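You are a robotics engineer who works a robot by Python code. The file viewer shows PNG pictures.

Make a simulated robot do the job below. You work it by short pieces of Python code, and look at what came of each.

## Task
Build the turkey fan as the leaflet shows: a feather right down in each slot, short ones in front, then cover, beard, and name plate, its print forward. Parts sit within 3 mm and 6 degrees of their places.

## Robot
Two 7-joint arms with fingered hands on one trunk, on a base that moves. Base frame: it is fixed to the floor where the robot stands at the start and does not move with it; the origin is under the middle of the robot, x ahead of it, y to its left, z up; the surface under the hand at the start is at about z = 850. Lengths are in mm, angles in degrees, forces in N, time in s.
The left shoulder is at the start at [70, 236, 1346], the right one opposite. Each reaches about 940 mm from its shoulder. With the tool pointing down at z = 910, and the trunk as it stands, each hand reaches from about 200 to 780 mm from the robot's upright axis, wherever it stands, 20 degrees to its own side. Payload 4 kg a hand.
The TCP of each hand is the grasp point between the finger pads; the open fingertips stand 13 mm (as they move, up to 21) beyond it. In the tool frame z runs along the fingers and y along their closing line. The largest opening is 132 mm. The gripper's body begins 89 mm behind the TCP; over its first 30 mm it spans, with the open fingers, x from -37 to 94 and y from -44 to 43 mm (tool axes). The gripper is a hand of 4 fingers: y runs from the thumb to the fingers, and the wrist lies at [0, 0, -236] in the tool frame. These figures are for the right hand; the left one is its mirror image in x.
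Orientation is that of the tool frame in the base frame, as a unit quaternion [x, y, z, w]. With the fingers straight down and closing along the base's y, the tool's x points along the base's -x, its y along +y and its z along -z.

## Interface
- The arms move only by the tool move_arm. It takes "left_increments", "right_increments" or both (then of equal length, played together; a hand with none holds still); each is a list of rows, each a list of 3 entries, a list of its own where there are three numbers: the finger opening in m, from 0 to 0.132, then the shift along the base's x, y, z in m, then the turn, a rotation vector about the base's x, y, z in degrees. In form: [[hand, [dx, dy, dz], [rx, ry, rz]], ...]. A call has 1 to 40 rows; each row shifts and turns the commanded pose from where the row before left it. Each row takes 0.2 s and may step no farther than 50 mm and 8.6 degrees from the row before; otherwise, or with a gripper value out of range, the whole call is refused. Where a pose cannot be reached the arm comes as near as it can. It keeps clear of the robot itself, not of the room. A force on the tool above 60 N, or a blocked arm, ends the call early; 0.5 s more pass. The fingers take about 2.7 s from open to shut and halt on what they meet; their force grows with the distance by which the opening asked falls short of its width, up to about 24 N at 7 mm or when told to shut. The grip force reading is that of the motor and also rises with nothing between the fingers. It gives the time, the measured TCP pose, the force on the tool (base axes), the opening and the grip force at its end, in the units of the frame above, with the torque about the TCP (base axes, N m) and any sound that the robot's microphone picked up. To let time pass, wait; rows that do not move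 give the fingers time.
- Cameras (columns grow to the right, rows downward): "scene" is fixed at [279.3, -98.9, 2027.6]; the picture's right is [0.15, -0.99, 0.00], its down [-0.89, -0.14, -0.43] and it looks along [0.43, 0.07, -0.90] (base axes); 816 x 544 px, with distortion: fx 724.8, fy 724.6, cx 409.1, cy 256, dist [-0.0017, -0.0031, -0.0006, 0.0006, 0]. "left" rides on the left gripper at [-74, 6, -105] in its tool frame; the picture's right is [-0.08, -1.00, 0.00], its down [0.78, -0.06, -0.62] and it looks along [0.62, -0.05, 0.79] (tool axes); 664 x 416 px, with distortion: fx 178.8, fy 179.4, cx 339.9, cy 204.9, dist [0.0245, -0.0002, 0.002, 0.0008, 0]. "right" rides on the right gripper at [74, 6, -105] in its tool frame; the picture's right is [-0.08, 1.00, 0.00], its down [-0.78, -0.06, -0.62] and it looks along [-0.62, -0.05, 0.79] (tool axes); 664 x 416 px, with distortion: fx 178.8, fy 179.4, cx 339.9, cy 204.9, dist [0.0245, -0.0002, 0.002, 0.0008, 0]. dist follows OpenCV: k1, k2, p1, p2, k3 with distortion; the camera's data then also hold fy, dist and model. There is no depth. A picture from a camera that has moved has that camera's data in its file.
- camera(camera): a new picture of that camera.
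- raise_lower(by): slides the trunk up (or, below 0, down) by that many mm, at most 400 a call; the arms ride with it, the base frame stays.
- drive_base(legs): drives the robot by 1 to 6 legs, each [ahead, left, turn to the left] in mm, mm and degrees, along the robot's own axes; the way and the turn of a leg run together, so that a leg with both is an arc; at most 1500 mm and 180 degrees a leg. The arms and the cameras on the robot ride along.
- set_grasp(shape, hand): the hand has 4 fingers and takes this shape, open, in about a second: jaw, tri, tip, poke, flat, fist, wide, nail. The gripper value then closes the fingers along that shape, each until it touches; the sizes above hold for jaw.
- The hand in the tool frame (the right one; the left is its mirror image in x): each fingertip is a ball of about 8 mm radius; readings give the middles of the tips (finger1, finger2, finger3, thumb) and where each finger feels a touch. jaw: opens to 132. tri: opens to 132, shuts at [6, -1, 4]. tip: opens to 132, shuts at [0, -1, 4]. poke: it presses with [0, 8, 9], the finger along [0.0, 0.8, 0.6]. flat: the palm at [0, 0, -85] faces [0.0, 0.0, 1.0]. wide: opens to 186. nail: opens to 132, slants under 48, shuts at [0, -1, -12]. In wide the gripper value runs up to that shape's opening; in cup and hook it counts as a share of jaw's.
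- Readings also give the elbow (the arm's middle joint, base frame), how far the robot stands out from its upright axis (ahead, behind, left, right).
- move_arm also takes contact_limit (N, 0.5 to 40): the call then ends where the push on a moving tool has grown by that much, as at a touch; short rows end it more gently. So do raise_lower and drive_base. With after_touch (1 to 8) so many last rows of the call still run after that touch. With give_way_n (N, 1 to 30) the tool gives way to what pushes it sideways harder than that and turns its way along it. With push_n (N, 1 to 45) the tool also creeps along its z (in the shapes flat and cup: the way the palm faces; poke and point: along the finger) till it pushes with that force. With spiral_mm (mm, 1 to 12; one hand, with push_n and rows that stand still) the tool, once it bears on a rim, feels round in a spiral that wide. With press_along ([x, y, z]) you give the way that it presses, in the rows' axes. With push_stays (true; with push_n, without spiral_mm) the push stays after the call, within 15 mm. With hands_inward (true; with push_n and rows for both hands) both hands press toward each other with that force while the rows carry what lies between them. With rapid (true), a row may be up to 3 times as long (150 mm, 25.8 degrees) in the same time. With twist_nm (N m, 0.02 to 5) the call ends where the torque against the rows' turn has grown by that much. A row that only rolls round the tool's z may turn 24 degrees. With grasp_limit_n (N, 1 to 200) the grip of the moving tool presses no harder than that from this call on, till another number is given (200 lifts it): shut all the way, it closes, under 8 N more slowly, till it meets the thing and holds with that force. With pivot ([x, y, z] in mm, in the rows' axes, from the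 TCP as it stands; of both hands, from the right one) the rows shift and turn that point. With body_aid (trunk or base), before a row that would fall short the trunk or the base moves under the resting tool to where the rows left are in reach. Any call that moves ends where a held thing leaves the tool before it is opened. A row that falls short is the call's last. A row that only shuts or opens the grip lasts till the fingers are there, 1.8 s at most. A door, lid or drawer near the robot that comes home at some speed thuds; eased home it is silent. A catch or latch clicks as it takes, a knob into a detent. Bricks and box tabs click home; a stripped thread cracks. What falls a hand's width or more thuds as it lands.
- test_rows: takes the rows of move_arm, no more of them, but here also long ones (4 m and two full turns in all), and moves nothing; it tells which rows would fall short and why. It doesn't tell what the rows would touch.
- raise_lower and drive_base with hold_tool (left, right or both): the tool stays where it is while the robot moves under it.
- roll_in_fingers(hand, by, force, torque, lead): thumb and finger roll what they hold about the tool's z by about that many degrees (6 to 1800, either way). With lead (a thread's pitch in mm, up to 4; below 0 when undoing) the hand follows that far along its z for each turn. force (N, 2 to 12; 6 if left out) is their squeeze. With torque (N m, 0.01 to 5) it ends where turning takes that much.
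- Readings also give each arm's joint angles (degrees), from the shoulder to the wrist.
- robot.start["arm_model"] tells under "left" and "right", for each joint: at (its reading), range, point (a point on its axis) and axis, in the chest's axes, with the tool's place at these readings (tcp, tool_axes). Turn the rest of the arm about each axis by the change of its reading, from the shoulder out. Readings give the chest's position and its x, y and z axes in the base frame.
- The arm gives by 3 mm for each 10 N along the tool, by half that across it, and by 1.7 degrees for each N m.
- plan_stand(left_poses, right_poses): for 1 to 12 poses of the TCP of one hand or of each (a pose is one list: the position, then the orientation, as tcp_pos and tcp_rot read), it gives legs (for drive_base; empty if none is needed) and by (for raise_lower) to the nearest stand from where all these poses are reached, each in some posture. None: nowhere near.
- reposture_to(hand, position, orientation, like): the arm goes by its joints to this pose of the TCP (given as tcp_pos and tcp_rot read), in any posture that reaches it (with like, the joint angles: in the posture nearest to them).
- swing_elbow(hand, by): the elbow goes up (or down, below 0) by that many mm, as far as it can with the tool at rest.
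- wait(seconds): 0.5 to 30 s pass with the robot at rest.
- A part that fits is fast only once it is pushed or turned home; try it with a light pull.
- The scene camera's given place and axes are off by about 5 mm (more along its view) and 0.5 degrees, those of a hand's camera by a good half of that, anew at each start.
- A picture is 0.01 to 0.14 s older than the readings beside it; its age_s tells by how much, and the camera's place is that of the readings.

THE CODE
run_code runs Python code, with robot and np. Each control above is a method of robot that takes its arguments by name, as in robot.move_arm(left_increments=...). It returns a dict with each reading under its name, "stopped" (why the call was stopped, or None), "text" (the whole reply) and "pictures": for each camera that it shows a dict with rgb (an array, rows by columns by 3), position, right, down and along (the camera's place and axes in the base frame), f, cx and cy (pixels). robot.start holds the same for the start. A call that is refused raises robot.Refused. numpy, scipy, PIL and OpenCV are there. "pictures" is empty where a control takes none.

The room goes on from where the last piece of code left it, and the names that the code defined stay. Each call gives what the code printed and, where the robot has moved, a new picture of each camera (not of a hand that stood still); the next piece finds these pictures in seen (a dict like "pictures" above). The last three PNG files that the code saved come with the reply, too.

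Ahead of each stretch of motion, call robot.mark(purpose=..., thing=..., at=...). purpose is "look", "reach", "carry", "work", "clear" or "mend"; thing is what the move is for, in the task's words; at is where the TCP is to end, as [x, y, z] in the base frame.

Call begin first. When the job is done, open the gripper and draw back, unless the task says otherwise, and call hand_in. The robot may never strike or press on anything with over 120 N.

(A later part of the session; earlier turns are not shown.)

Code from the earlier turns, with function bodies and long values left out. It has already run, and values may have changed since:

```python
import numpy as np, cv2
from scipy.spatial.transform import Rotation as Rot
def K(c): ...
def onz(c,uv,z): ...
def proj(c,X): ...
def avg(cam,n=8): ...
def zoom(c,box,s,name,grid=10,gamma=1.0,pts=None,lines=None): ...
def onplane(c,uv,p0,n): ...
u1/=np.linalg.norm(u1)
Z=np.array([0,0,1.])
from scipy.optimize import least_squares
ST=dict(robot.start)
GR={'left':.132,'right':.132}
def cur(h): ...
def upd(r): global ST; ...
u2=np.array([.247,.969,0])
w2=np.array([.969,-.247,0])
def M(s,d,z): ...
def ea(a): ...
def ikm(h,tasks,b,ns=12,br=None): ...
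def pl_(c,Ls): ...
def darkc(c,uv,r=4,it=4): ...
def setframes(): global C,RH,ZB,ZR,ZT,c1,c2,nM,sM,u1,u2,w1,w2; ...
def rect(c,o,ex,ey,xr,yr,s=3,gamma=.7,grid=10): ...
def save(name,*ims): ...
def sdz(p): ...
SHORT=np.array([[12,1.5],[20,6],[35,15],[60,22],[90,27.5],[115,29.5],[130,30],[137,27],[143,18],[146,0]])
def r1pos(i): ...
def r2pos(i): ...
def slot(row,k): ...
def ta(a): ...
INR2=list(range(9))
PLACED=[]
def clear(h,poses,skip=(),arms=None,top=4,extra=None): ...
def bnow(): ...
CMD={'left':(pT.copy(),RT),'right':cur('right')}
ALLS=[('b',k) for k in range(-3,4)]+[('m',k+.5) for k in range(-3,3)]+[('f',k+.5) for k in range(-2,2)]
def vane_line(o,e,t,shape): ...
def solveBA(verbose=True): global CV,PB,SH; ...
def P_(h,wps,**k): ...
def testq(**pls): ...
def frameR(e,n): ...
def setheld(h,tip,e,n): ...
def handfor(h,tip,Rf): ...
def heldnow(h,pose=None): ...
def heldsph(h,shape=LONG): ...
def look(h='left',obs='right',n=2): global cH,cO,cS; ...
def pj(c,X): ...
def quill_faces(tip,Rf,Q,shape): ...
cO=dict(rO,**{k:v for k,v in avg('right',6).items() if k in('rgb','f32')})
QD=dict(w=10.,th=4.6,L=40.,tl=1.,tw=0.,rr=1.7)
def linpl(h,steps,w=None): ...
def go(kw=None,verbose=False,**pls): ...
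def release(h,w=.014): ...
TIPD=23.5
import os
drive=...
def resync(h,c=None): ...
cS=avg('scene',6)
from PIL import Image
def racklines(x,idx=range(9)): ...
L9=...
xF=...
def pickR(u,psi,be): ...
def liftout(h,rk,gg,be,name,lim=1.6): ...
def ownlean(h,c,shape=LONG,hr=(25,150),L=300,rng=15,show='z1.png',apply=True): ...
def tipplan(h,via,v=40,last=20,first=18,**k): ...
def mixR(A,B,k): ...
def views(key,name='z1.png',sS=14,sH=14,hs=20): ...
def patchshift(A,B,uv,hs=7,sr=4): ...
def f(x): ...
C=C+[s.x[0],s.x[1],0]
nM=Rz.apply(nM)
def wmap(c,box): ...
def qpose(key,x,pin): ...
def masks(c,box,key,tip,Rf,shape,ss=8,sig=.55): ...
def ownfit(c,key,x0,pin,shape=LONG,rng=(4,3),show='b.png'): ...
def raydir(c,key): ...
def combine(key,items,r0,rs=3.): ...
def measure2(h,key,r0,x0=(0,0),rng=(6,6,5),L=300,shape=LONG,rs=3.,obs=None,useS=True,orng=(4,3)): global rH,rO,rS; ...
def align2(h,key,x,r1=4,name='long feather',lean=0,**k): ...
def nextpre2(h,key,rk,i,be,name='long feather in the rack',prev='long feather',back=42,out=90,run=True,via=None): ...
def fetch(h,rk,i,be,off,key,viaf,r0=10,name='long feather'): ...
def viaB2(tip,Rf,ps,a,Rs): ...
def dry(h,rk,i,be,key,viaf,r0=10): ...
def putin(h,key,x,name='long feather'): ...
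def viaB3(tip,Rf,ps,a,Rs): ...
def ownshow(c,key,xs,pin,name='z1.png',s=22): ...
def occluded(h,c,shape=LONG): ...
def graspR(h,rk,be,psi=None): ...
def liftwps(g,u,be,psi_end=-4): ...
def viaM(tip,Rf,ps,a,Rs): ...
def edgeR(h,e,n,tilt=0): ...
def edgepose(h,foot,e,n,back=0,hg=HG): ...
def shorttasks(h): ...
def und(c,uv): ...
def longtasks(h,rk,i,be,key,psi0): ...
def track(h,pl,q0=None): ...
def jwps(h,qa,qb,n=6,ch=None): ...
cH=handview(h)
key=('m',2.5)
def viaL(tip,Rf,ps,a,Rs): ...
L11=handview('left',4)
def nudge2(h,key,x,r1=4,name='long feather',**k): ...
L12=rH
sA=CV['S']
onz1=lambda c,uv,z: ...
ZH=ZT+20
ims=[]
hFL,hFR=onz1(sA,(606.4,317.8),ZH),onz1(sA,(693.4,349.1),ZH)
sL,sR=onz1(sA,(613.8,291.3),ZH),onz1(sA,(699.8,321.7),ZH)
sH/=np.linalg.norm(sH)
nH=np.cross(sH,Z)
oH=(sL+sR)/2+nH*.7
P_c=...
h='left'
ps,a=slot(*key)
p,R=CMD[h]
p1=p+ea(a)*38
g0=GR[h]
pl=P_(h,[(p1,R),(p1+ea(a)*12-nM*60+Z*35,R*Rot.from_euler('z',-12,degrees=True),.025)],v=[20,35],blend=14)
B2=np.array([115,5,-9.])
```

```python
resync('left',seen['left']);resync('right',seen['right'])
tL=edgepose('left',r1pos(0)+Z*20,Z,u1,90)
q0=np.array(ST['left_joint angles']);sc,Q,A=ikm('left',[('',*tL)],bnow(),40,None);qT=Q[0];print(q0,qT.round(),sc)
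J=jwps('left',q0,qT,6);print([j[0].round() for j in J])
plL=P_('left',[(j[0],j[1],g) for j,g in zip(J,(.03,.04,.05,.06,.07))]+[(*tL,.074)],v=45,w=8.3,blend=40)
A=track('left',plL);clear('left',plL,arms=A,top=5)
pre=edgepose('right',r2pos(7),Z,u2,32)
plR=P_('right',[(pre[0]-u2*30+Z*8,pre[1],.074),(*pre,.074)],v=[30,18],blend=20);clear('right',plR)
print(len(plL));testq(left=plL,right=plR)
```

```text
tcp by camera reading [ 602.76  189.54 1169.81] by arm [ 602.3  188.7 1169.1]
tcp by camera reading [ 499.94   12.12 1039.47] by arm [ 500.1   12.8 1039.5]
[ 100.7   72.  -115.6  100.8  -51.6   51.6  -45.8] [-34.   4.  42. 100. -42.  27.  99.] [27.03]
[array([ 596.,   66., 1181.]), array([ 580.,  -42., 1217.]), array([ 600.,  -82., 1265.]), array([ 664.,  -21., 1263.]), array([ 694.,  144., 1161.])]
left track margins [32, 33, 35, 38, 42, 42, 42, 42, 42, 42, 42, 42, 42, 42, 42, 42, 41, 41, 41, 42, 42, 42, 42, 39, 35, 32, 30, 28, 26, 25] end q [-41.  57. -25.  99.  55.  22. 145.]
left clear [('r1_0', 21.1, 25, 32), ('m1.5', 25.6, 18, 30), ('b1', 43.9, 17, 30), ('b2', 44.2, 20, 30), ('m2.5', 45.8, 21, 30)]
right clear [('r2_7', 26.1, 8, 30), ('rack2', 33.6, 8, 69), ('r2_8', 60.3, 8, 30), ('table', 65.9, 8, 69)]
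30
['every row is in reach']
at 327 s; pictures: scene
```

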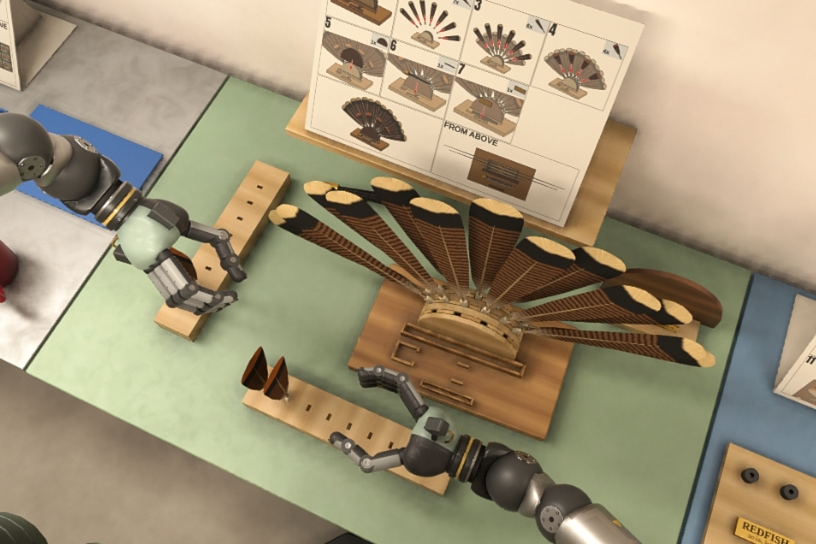

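```python
robot.mark(purpose='reach',thing='short feather in the front rack',at=pre[0].tolist());r=go(right=plR)
look('right',None,3);cH['hand']='right'
def vlines(o,e,t,shape=SHORT): return [vane_line(o,e,t,shape),np.array([o+t*i*4.95+e*j for i,j in((1,0),(1,15),(-1,15),(-1,0))])]
zoom(cH,(270,70,430,330),4,'z1.png',gamma=.75);i0=np.array(Image.open('z1.png'))
zoom(cH,(270,70,430,330),4,'z1.png',gamma=.75,lines=pl_(cH,vlines(r2pos(7),Z,w2)+racklines(xF,[])[:1]),pts=[proj(cH,r2pos(i)) for i in range(9)]);save('z1.png',i0,np.array(Image.open('z1.png')))
zoom(cS,(230,335,340,435),9,'z2.png',gamma=.75,lines=pl_(cS,racklines(xF,[7,8])))
```

```text
right rows 8 err [-0.02 -0.61  1.29] [-0.03  0.18 -0.14]
stopped: None clock 329.2
right pos [524.2, 99.3, 1000.0] rot [0.561, 0.431, 0.559, -0.432] F [-0.1, 0.6, 0.0] w 73.3 gf 0.1 q [25.1, 27.7, -77.2, 87.9, -7.3, 27.3, 117.4] elbow [267.6, -394.3, 1156.4]
at 329 s; pictures: scene, right, z1.png, z2.png
```

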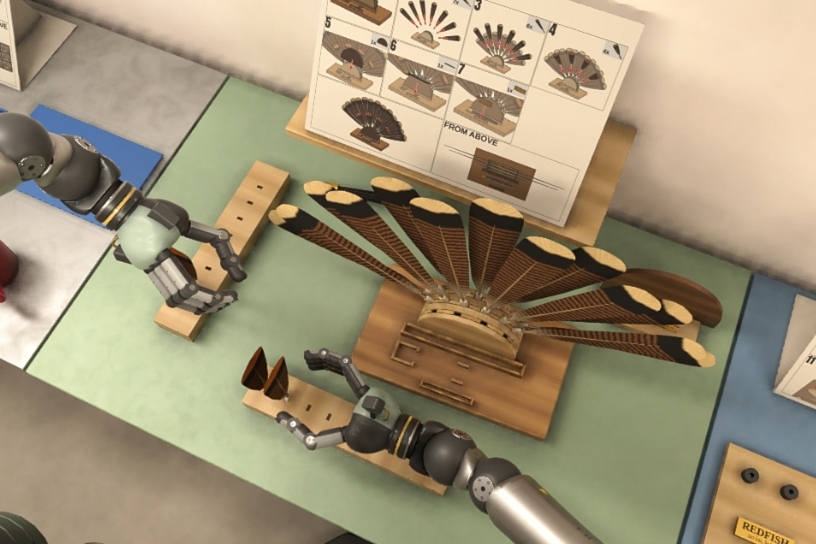

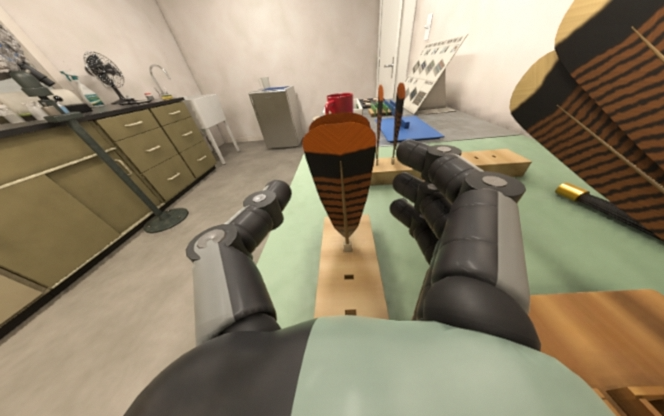

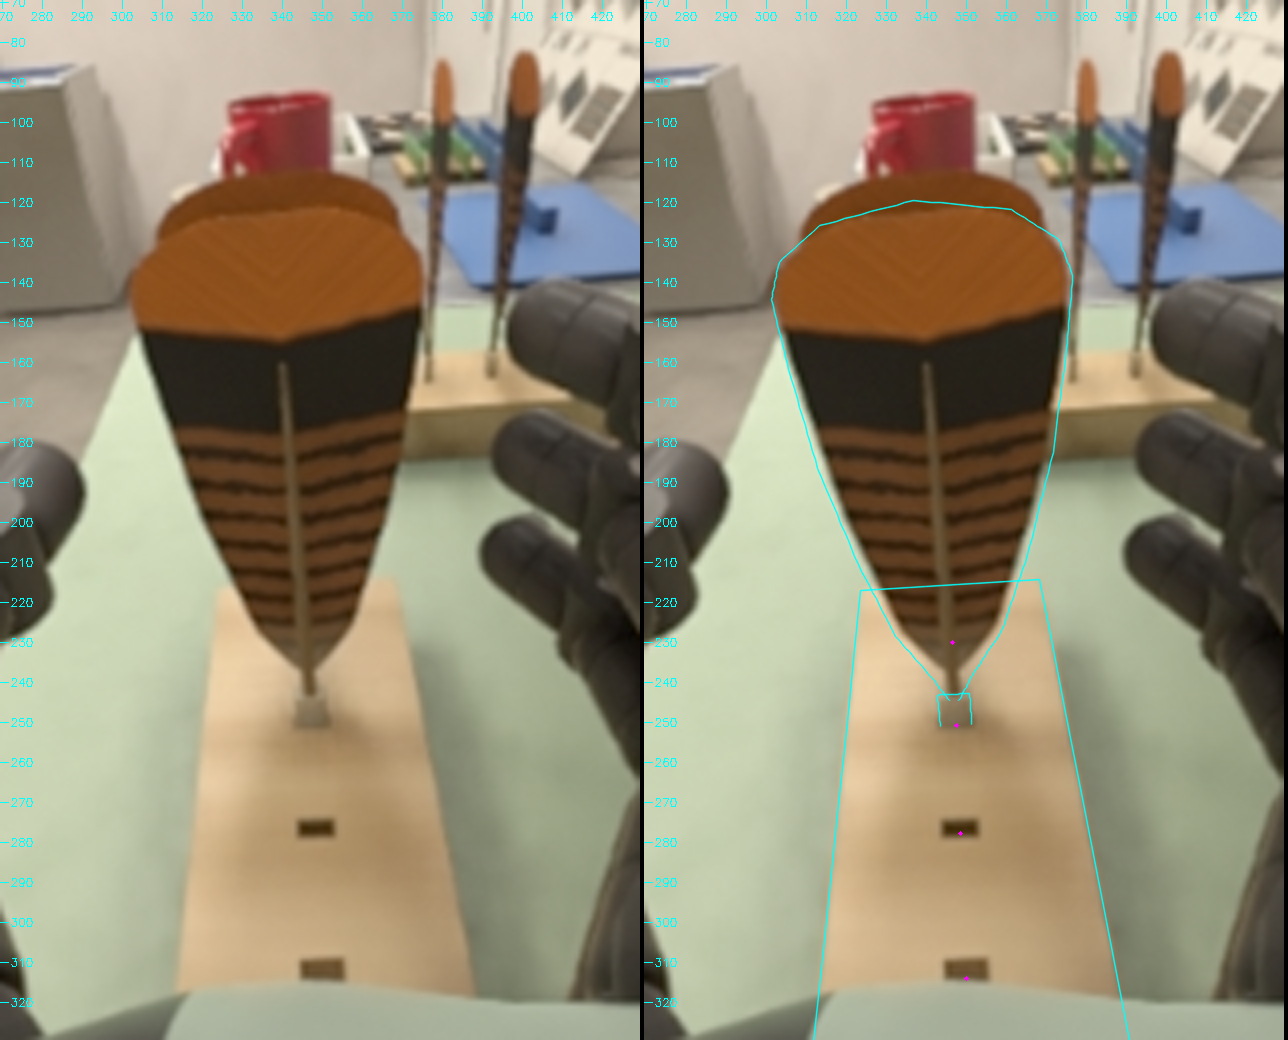

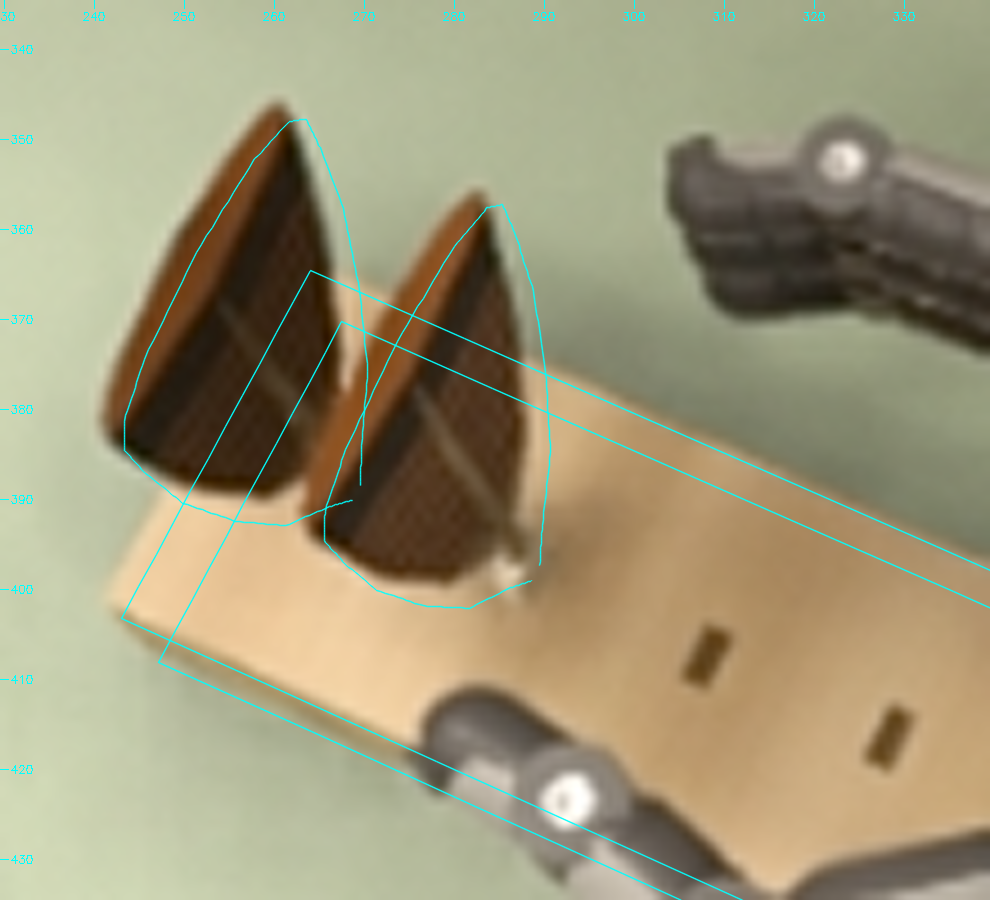

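```python
sl={6:(308.7,407.6),5:(328.8,416.6)};S_=dict(CV['S'],**{k:v for k,v in avg('scene',4).items() if k in('rgb','f32')})
def slotc(c,X,r=4): return darkc(c,proj(c,X),r,6)
# slots seen in this and the last picture without the hand over them
pts_=[(i,onz1(S_,slotc(S_,r2pos(i)+u2*3),ZR)) for i in(5,6)]
d=np.mean([p-r2pos(i) for i,p in pts_],0);print('rack shift',d,d@u2,d@w2,[ (p-r2pos(i)).round(1) for i,p in pts_])
c2=c2+d;xF[:2]=c2[:2]
for i in(5,6):
    uv=slotc(cH,r2pos(i),6);print(i,uv,proj(cH,r2pos(i)),(onz1(cH,uv,ZR)-r2pos(i))@np.c_[u2,w2])
im=rect(cH,r2pos(7),-w2,Z,(-40,40),(-5,165),s=6,gamma=.7);im2=rect(S_,r2pos(7),-w2,Z,(-40,40),(-5,165),s=6,gamma=.7)
for I in(im,im2):
    for sg in(-1,1):cv2.polylines(I,[np.c_[(sg*SHORT[:,1]+40)*6,(165-SHORT[:,0])*6].round().astype(np.int32)],False,(0,255,255),1)
save('z1.png',im,im2)
```

```text
rack shift [ 1.8   3.74 -0.  ] 4.072143724138557 -0.793222541820996 [array([ 1.7,  3.7, -0. ]), array([ 1.8,  3.8, -0. ])]
5 [350.32 312.02] [350.84 309.28] [-2.36  0.61]
6 [348.57 276.67] [349.22 274.3 ] [-2.79  0.84]
at 329 s; pictures: z1.png
```

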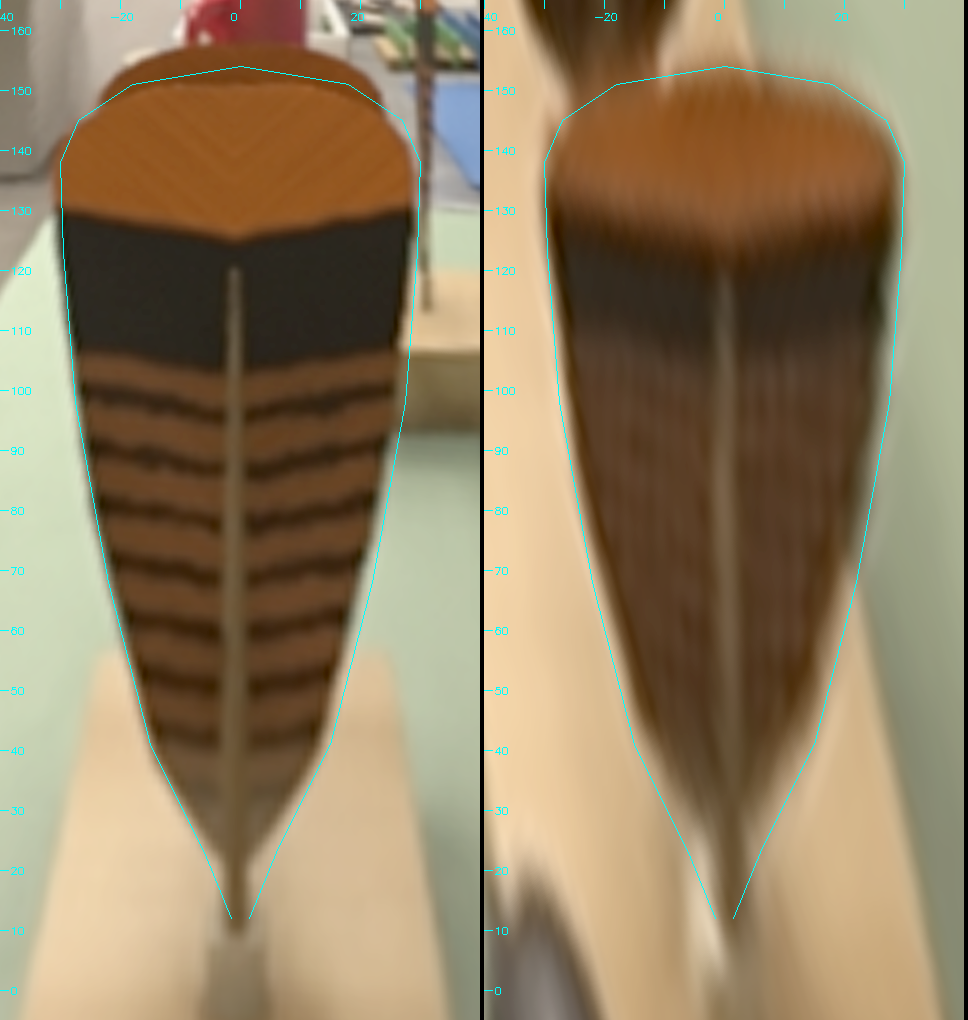

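```python
SHORT=np.array([(12,1.5),(20,2),(30,8.5),(41,14),(68,21),(98,26.3),(123,29),(135,29.5),(142,27.3),(148,20),(151.2,8),(151.5,0)],float);HG=112
def edgegrasp(h,foot,n,name,lim=8):
    R=edgeR(h,Z,n);p=foot+Z*HG-R.apply([0,-.8,4.3])
    robot.mark(purpose='reach',thing=name,at=p.tolist())
    p0=CMD[h][0];d=p-p0;mid=p0+d-n*(d@n)*.6
    r=go({'contact_limit':2},**{h:P_(h,[(mid,R),(p,R)],v=5,blend=4,acc=.5)})
    if r['stopped']:return False
    r=upd(robot.move_arm(**{h+'_increments':[[0,[0,0,0],[0,0,0]]]},grasp_limit_n=lim));GR[h]=0
    print('grip',r[h+'_grip_width'],r[h+'_gripper_force'],'F',r[h+'_wrist_force'],r.get(h+'_mean force'),'\n touch',r.get(h+'_touch'),'\n tips',r[h+'_fingertips'])
    setheld(h,foot-Z*TIPD,Z,n);return True
foot=r2pos(7)-u2*1.2+w2*.8
ok=edgegrasp('right',foot,u2,'short feather in the front rack')
look('right',None,3)
zoom(cH,(260,60,440,330),4,'z1.png',gamma=.75);i0=np.array(Image.open('z1.png'))
zoom(cH,(260,60,440,330),4,'z1.png',gamma=.75,lines=pl_(cH,vlines(foot,Z,w2,SHORT)));save('z1.png',i0,np.array(Image.open('z1.png')))
zoom(cS,(230,335,340,435),9,'z2.png',gamma=.75)
```

```text
right rows 8 err [-0.7  -0.65  1.49] [ 0.03  0.23 -0.08]
stopped: None clock 331.2
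right pos [533.1, 132.8, 997.2] rot [0.561, 0.431, 0.559, -0.433] F [-0.5, -0.7, 0.5] w 73.3 gf 0.1 q [26.4, 22.6, -78.8, 83.9, -6.0, 26.2, 117.7] elbow [284.0, -365.1, 1147.5]
grip 53.9 6.4 F [0.1, 0.4, 0.5] [0.13, 0.08, -0.21] 
 touch [None, None, [-22.4, 24.2, 6.7], [0.8, -30.4, 4.5]] 
 tips [[22.4, 34.5, 5.0], [0.6, 33.4, 5.3], [-22.9, 29.8, 6.2], [-0.3, -38.1, 3.2]]
at 333 s; pictures: scene, right, z1.png, z2.png
```

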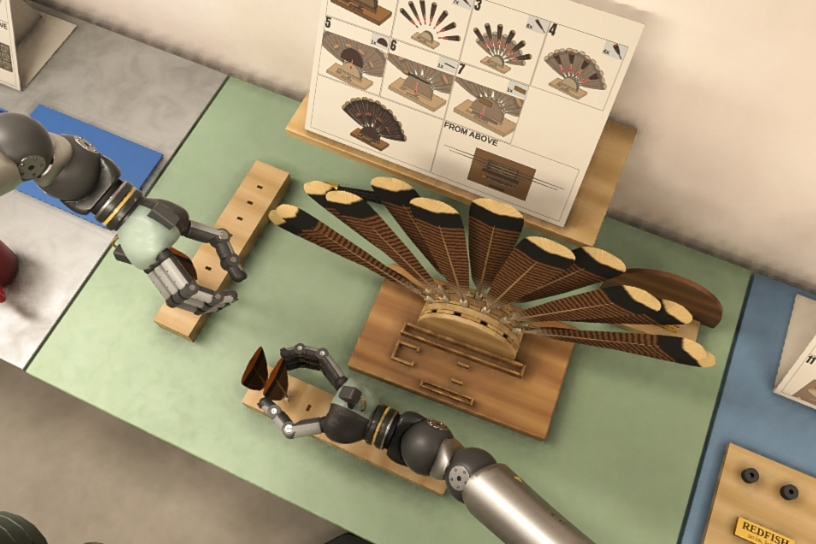

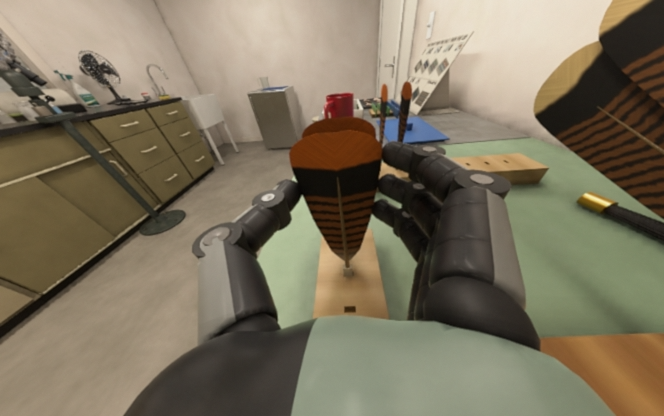

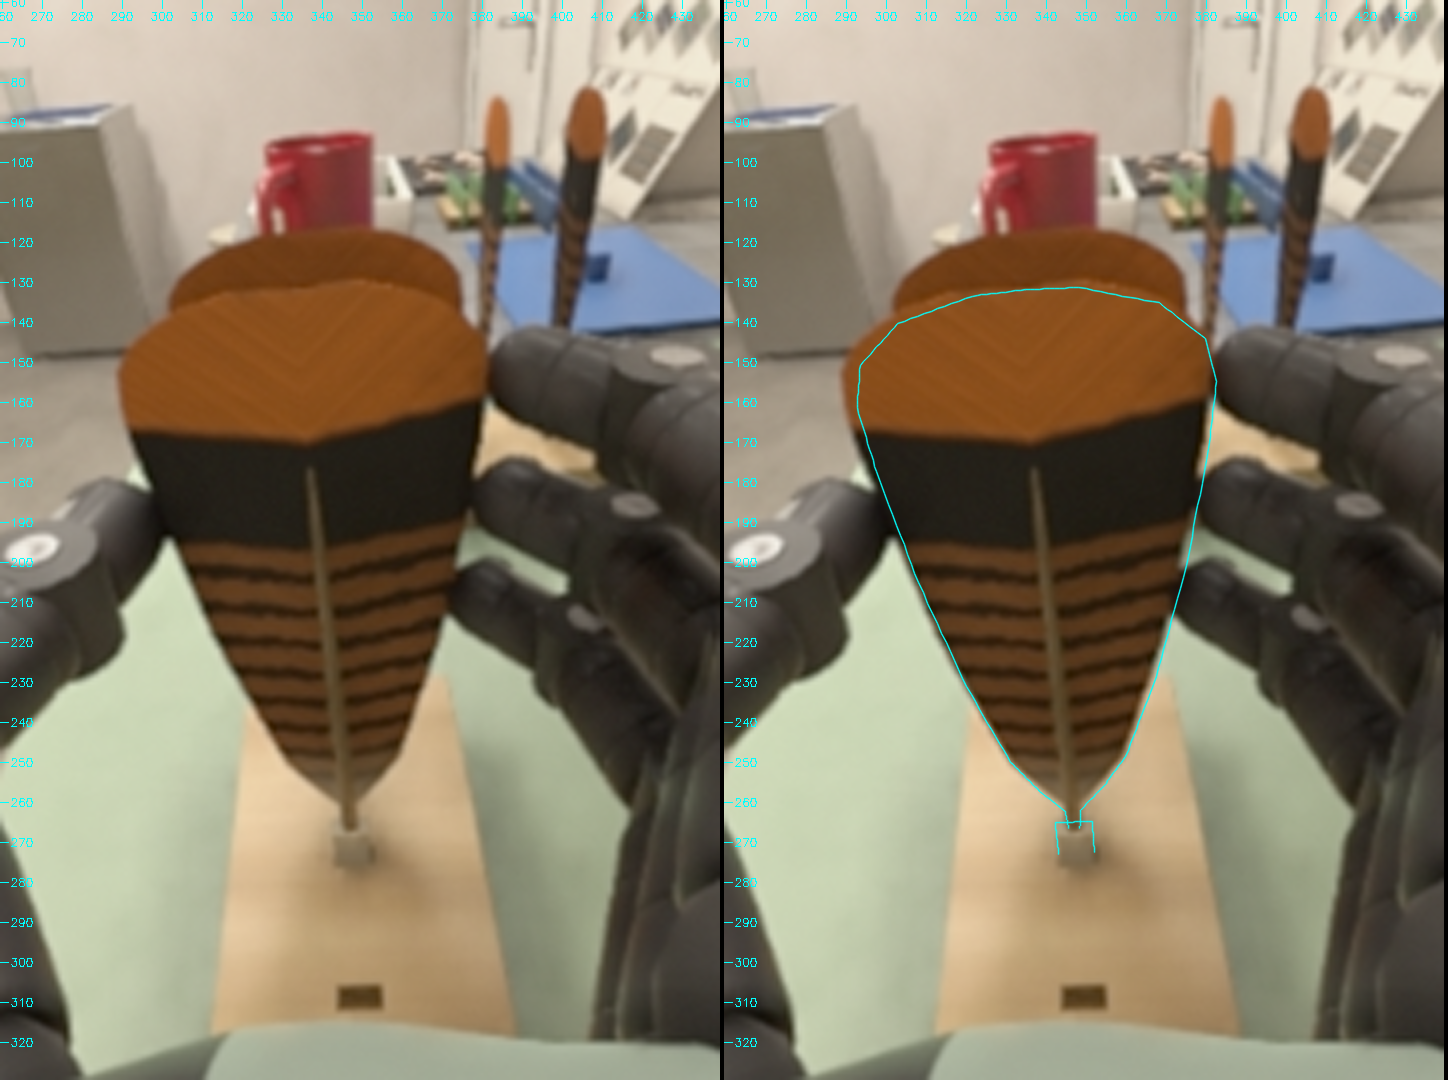

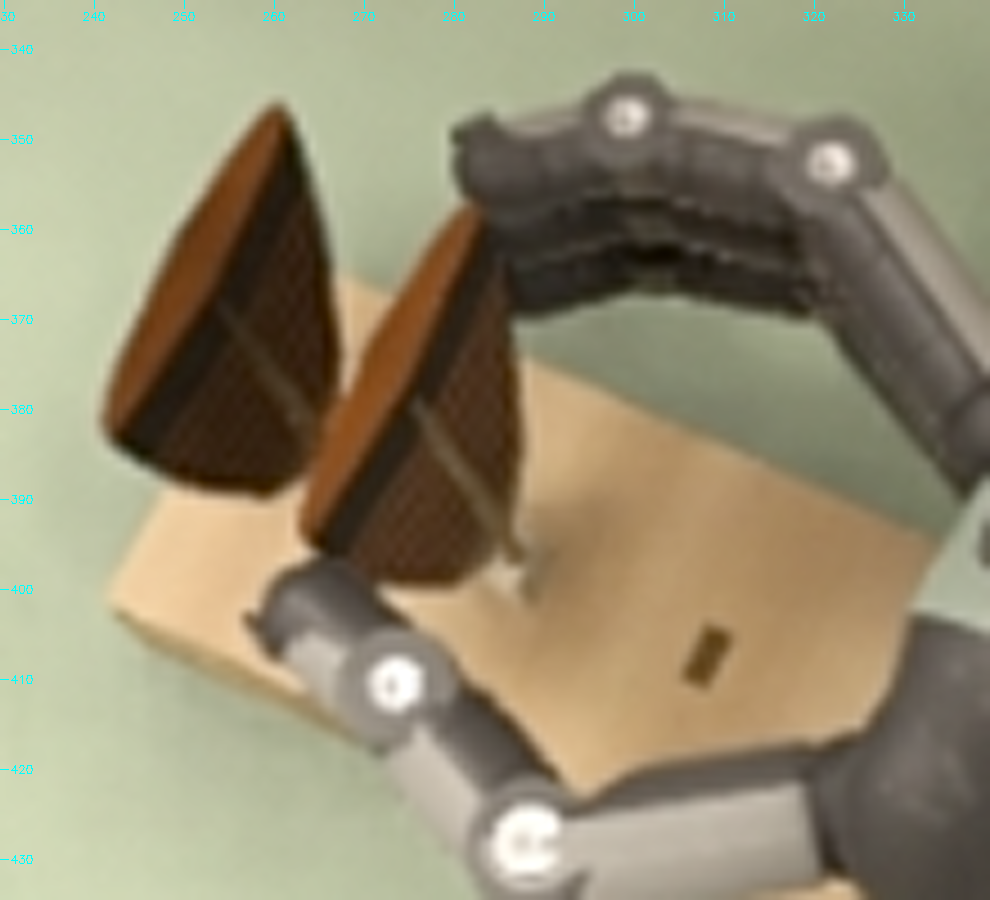

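```python
def liftshort(h,name='short feather',lim=1.4):
    pl=linpl(h,[Z*d for d in(1.5,3,4,4.5,4.5,4.5,4.5,4.5)]);robot.mark(purpose='carry',thing=name+', up out of its rack',at=pl[-1][0].tolist())
    r=go({'contact_limit':lim},**{h:pl});print('touch',r.get(h+'_touch'));return r
def showheld(h,c,name='z1.png',box=(260,60,440,330)):
    tip,Rf=heldnow(h);n,t,e=Rf.as_matrix().T
    L=[vane_line(tip+e*TIPD,e,t,SHORT)]+[np.array(f_[2]+[f_[2][0]]) for f_ in quill_faces(tip,Rf,QD,None) if f_[1]@(c['position']-f_[2][0])>0]
    zoom(c,box,4,name,gamma=.75);i0=np.array(Image.open(name));zoom(c,box,4,name,gamma=.75,lines=pl_(c,L));save(name,i0,np.array(Image.open(name)))
r=liftshort('right');look('right',None,3);showheld('right',cH)
zoom(cS,(230,335,340,435),9,'z2.png',gamma=.75)
```

```text
right rows 8 err [ 0.2  -0.85  1.29] [-0.05  0.06 -0.25]
stopped: None clock 334.7
right pos [534.0, 132.6, 1028.0] rot [0.561, 0.431, 0.56, -0.431] F [0.0, 0.4, 0.4] w 51.6 gf 8.0 q [27.0, 24.7, -77.3, 90.0, -7.2, 22.0, 119.2] elbow [281.3, -378.3, 1156.3]
touch [[22.3, 26.9, 5.2], [1.7, 27.1, 5.1], [-22.3, 24.4, 5.4], [0.4, -29.4, 5.0]]
at 335 s; pictures: scene, right, z1.png, z2.png
```

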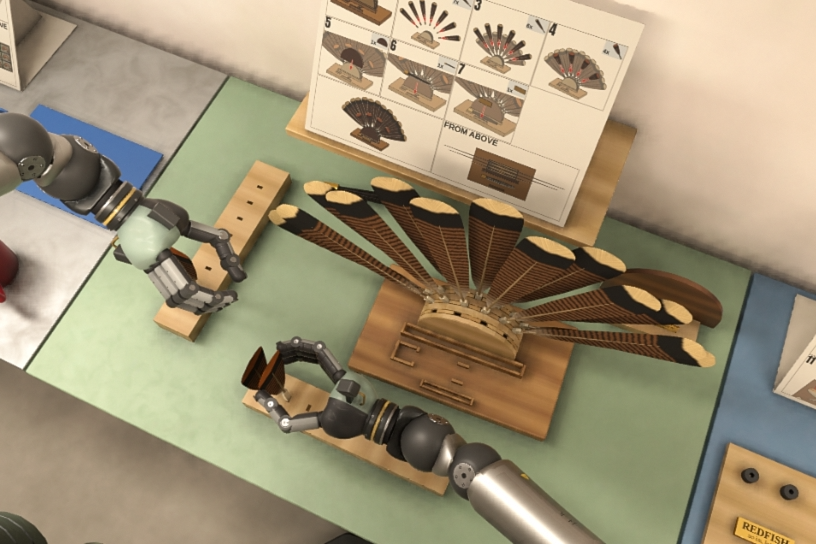

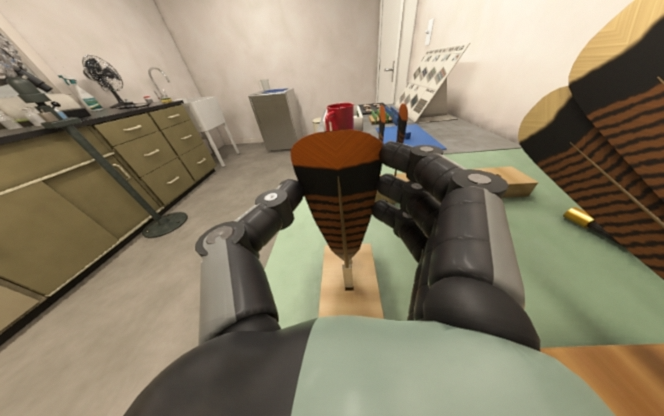

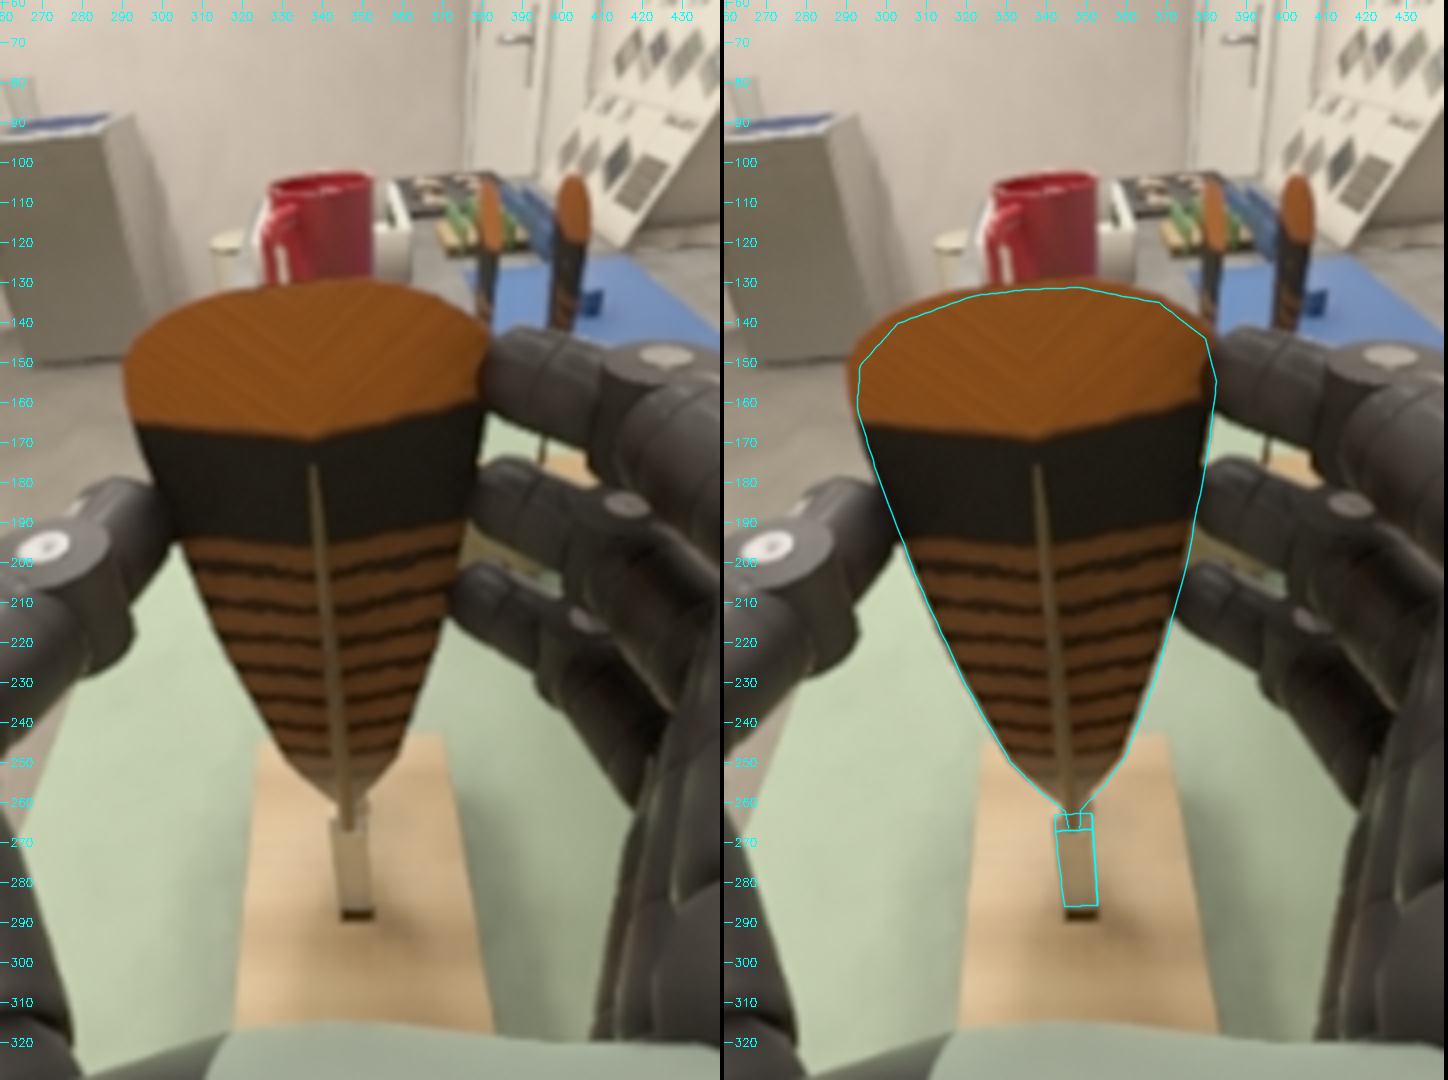

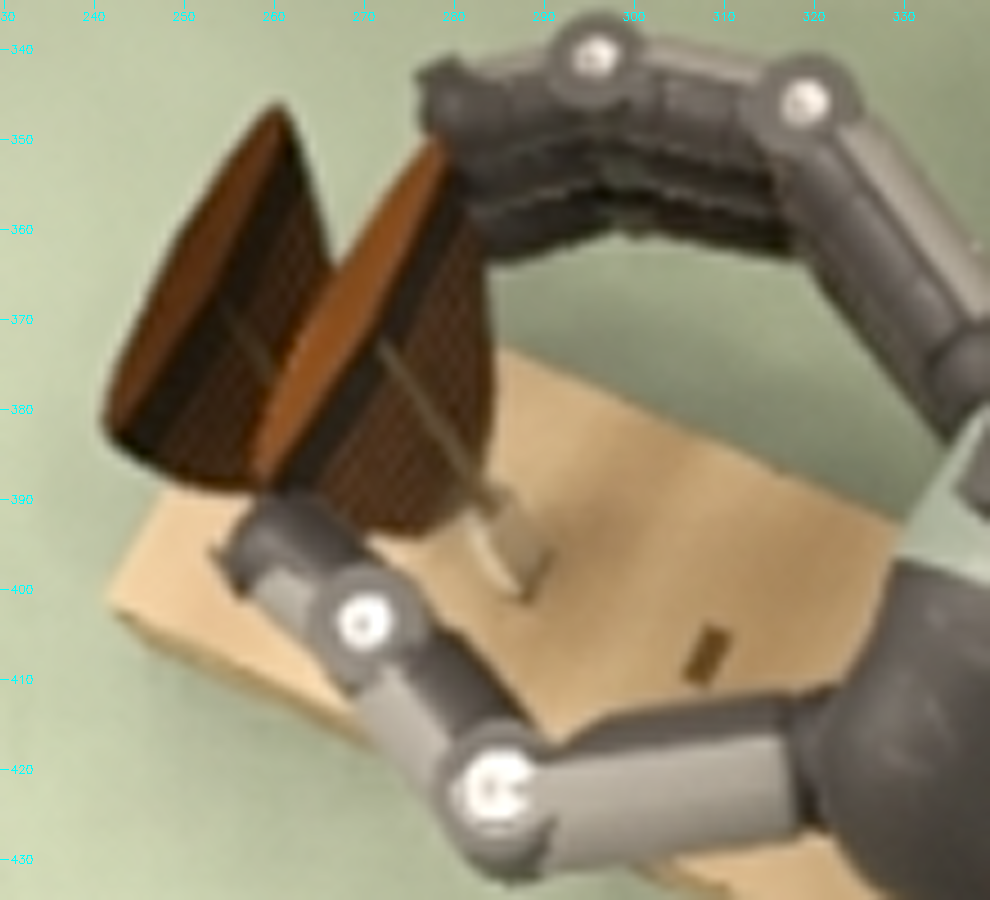

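```python
INR2.remove(7);R13=cH
def carryshort(h,key,u,r0=8,side=None,run=True):
    ps,a=slot(*key);Rs=frameR(ea(a),nM);tip,Rf=heldnow(h)
    via=[(tip+Z*22-u*14,Rf)]+side(tip,Rf,ps,a,Rs)+[(ps+ea(a)*26-nM*48,Rs),(ps+ea(a)*20-nM*3,Rs),(ps+ea(a)*r0,Rs)]
    W=[handfor(h,*x) for x in via];n=len(W)
    pl=P_(h,W,v=[16]+[38]*(n-3)+[18,10],w=6.5,blend=[12]+[45]*(n-4)+[22,7],acc=1.5)
    A=track(h,pl);clear(h,[(p,R,.055) for p,R,_ in pl],extra=heldsph(h,SHORT),top=6,arms=A)
    if testq(**{h:pl}) and run:
        robot.mark(purpose='carry',thing='short feather into its front-row slot',at=pl[-1][0].tolist());return go(**{h:pl})
key=('f',-.5)
sideR=lambda tip,Rf,ps,a,Rs:[(M(120,-165,985),mixR(Rf,Rs,.5))]
r=carryshort('right',key,u2,side=sideR)
def views3(h,key,name='z1.png',obs=None):
    ps,a=slot(*key);ims=[]
    for c,hs,s in((cH,30,8),(cS,20,12))+(((cO,20,12),) if obs else ()):
        u=proj(c,ps+ea(a)*15);b=(max(0,int(u[0])-hs),max(0,int(u[1])-hs),int(u[0])+hs,int(u[1])+hs);zoom(c,b,s,name,5,gamma=.75);i0=np.array(Image.open(name))
        tip,Rf=heldnow(h);Ls=[pj(c,f_[2]+[f_[2][0]]) for f_ in quill_faces(tip,Rf,QD,None) if f_[1]@(c['position']-f_[2][0])>0]
        Ls+=[pj(c,[p_+ta(a_)*i*5.5+nM*j*2.9 for i,j in((1,1),(1,-1),(-1,-1),(-1,1),(1,1))]) for p_,a_ in[slot(*k) for k in ALLS if k[0]!='b']]
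        Ls.append(pj(c,[C-nM*45+ea(q)*RH for q in range(-90,91,5)]))
        zoom(c,b,s,name,0,gamma=.75,lines=Ls);ims.append(np.vstack([i0,np.array(Image.open(name))]))
    save(name,*ims)
look('right','left',3);views3('right',key,obs=True)
```

```text
right track margins [47, 48, 50, 46, 42, 38, 35, 32, 30, 28, 26, 26, 25, 25, 25, 25, 27, 29, 32, 33, 33] end q [ -4.  14. -46. 110.  51. -10. 104.]
right clear [('hub', 6.7, 20, 131), ('m-0.5', 8.5, 20, 45), ('m-1.5', 9.1, 20, 0), ('rack2', 9.3, 0, 131), ('b0', 26.5, 20, 45), ('b-1', 26.5, 20, 30)]
['every row is in reach']
right rows 20 err [-81.97 163.54   1.82] [-6.5  -4.06 40.3 ]
stopped: stopped in row 11 (right hand): the held thing left the tool; the commanded pose is now the measured one clock 337.3
right pos [583.4, -24.3, 1116.5] rot [0.677, 0.123, 0.689, -0.227] F [-0.8, 0.0, 0.2] w 30.1 gf 0.0 q [2.6, 33.5, -63.8, 117.3, 29.3, -2.9, 113.4] elbow [150.1, -405.8, 1138.6]
['heard: thud']
at 338 s; pictures: scene, right, z1.png
```

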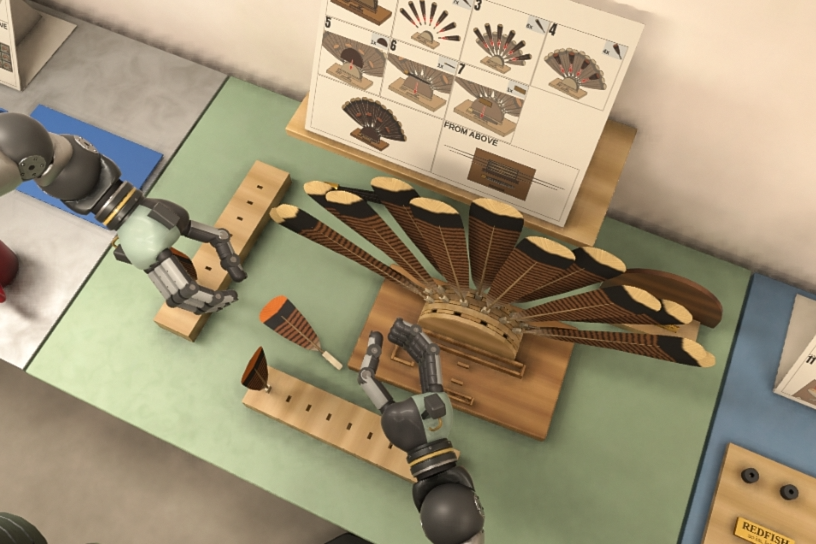

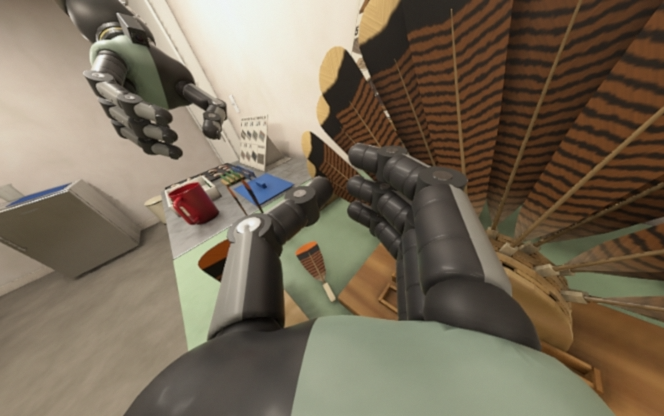

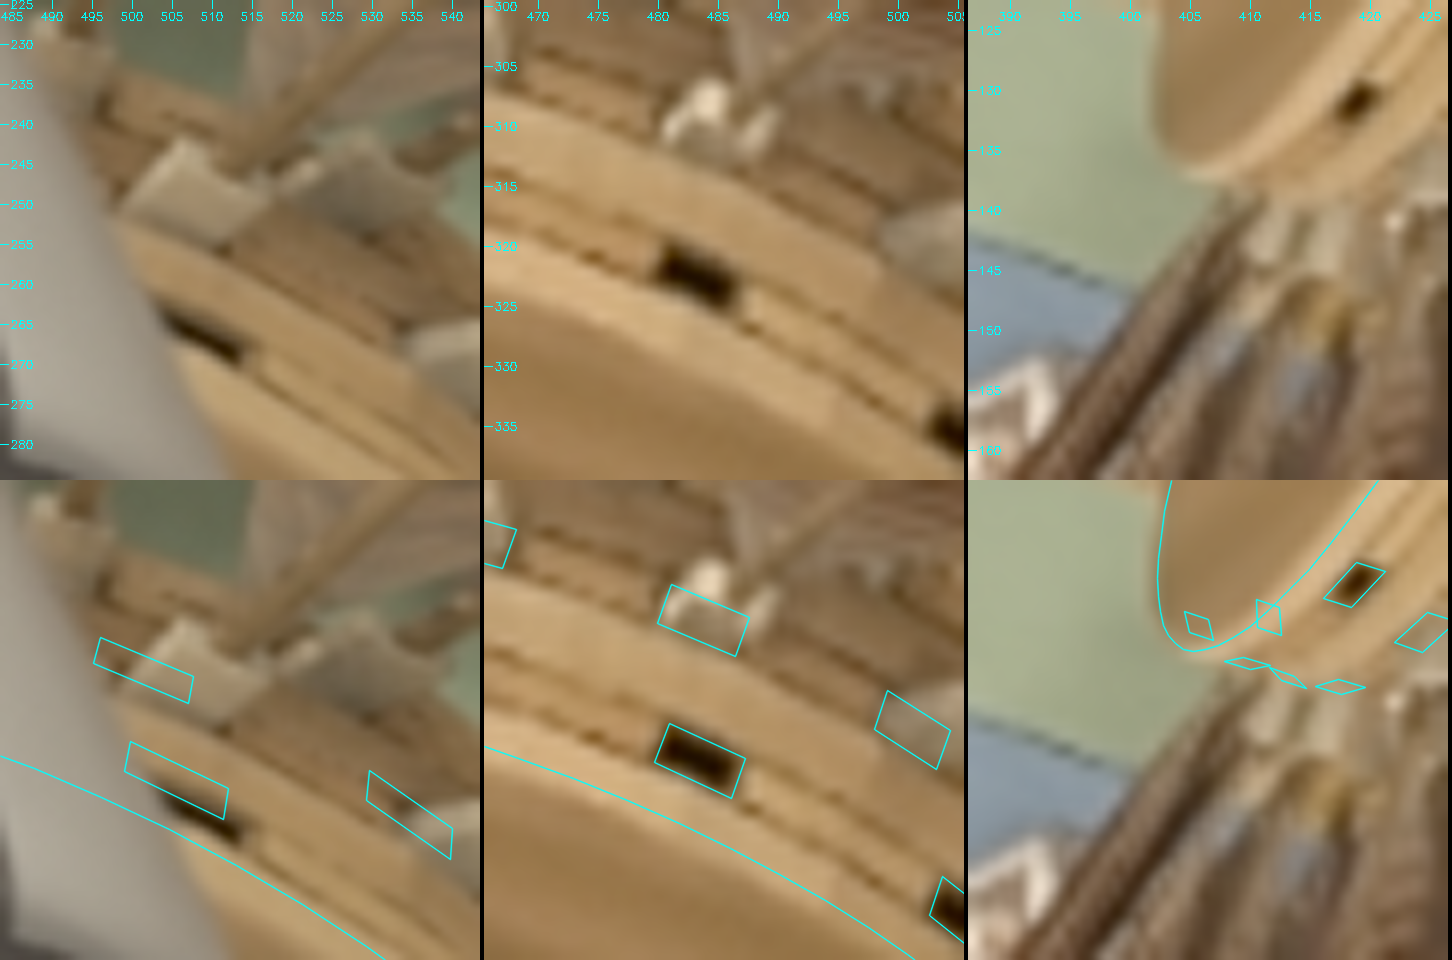

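```python
GR['right']=.03;CMD['right']=cur('right')
robot.mark(purpose='mend',thing='the fallen short feather',at=CMD['right'][0].tolist())
r=upd(robot.set_grasp(shape='nail',hand='right'));GR['right']=.132
print(r['text'])
look('right','left',4)
zoom(cS,(250,285,370,385),10,'z1.png',gamma=.8)
zoom(cH,(280,230,360,320),10,'z2.png',gamma=.8)
```

```text
clock: 339.0
left_tcp_pos: [602.3, 188.7, 1167.7]
left_tcp_rot: [-0.604, 0.651, -0.206, -0.411]
left_wrist_force: [-0.6, -0.5, 1.3]
left_ft_torque: [0.0, 0.03, -0.02]
left_grip_width: 24.8
left_gripper_force: 0.0
left_shape: jaw
left_fingertips: [[-23.2, 20.2, 5.1], [-0.2, 20.2, 5.3], [23.5, 19.4, 5.7], [-0.2, -21.7, 3.3]]
left_joint angles: [100.7, 71.9, -115.6, 100.7, -51.6, 51.6, -45.8]
left_elbow: [409.2, 525.9, 1455.3]
right_tcp_pos: [583.2, -22.1, 1116.7]
right_tcp_rot: [0.677, 0.126, 0.689, -0.228]
right_wrist_force: [-0.4, 0.6, 0.5]
right_ft_torque: [0.0, 0.02, 0.01]
right_grip_width: 131.9
right_gripper_force: 0.1
right_shape: nail
right_fingertips: [[23.0, 97.0, -6.7], [0.5, 71.8, 5.9], [-22.5, 98.9, -9.0], [-0.6, -69.2, 5.0]]
right_joint angles: [2.6, 33.5, -63.8, 117.3, 29.2, -2.9, 113.4]
right_elbow: [150.1, -405.8, 1138.6]
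trunk travel left (down, up): [-922.0, 18.0]
robot x, y, heading: [117.8, 4.8, -9.2]
stands out: [547.0, 288.0, 632.0, 480.0]
chest position: [119.8, 8.9, 1443.1]
chest axes: [[0.9872, -0.1593, -0.0023], [0.1593, 0.9872, -0.0011], [0.0024, 0.0007, 1.0]]
at 339 s; pictures: scene, right, z1.png, z2.png
```

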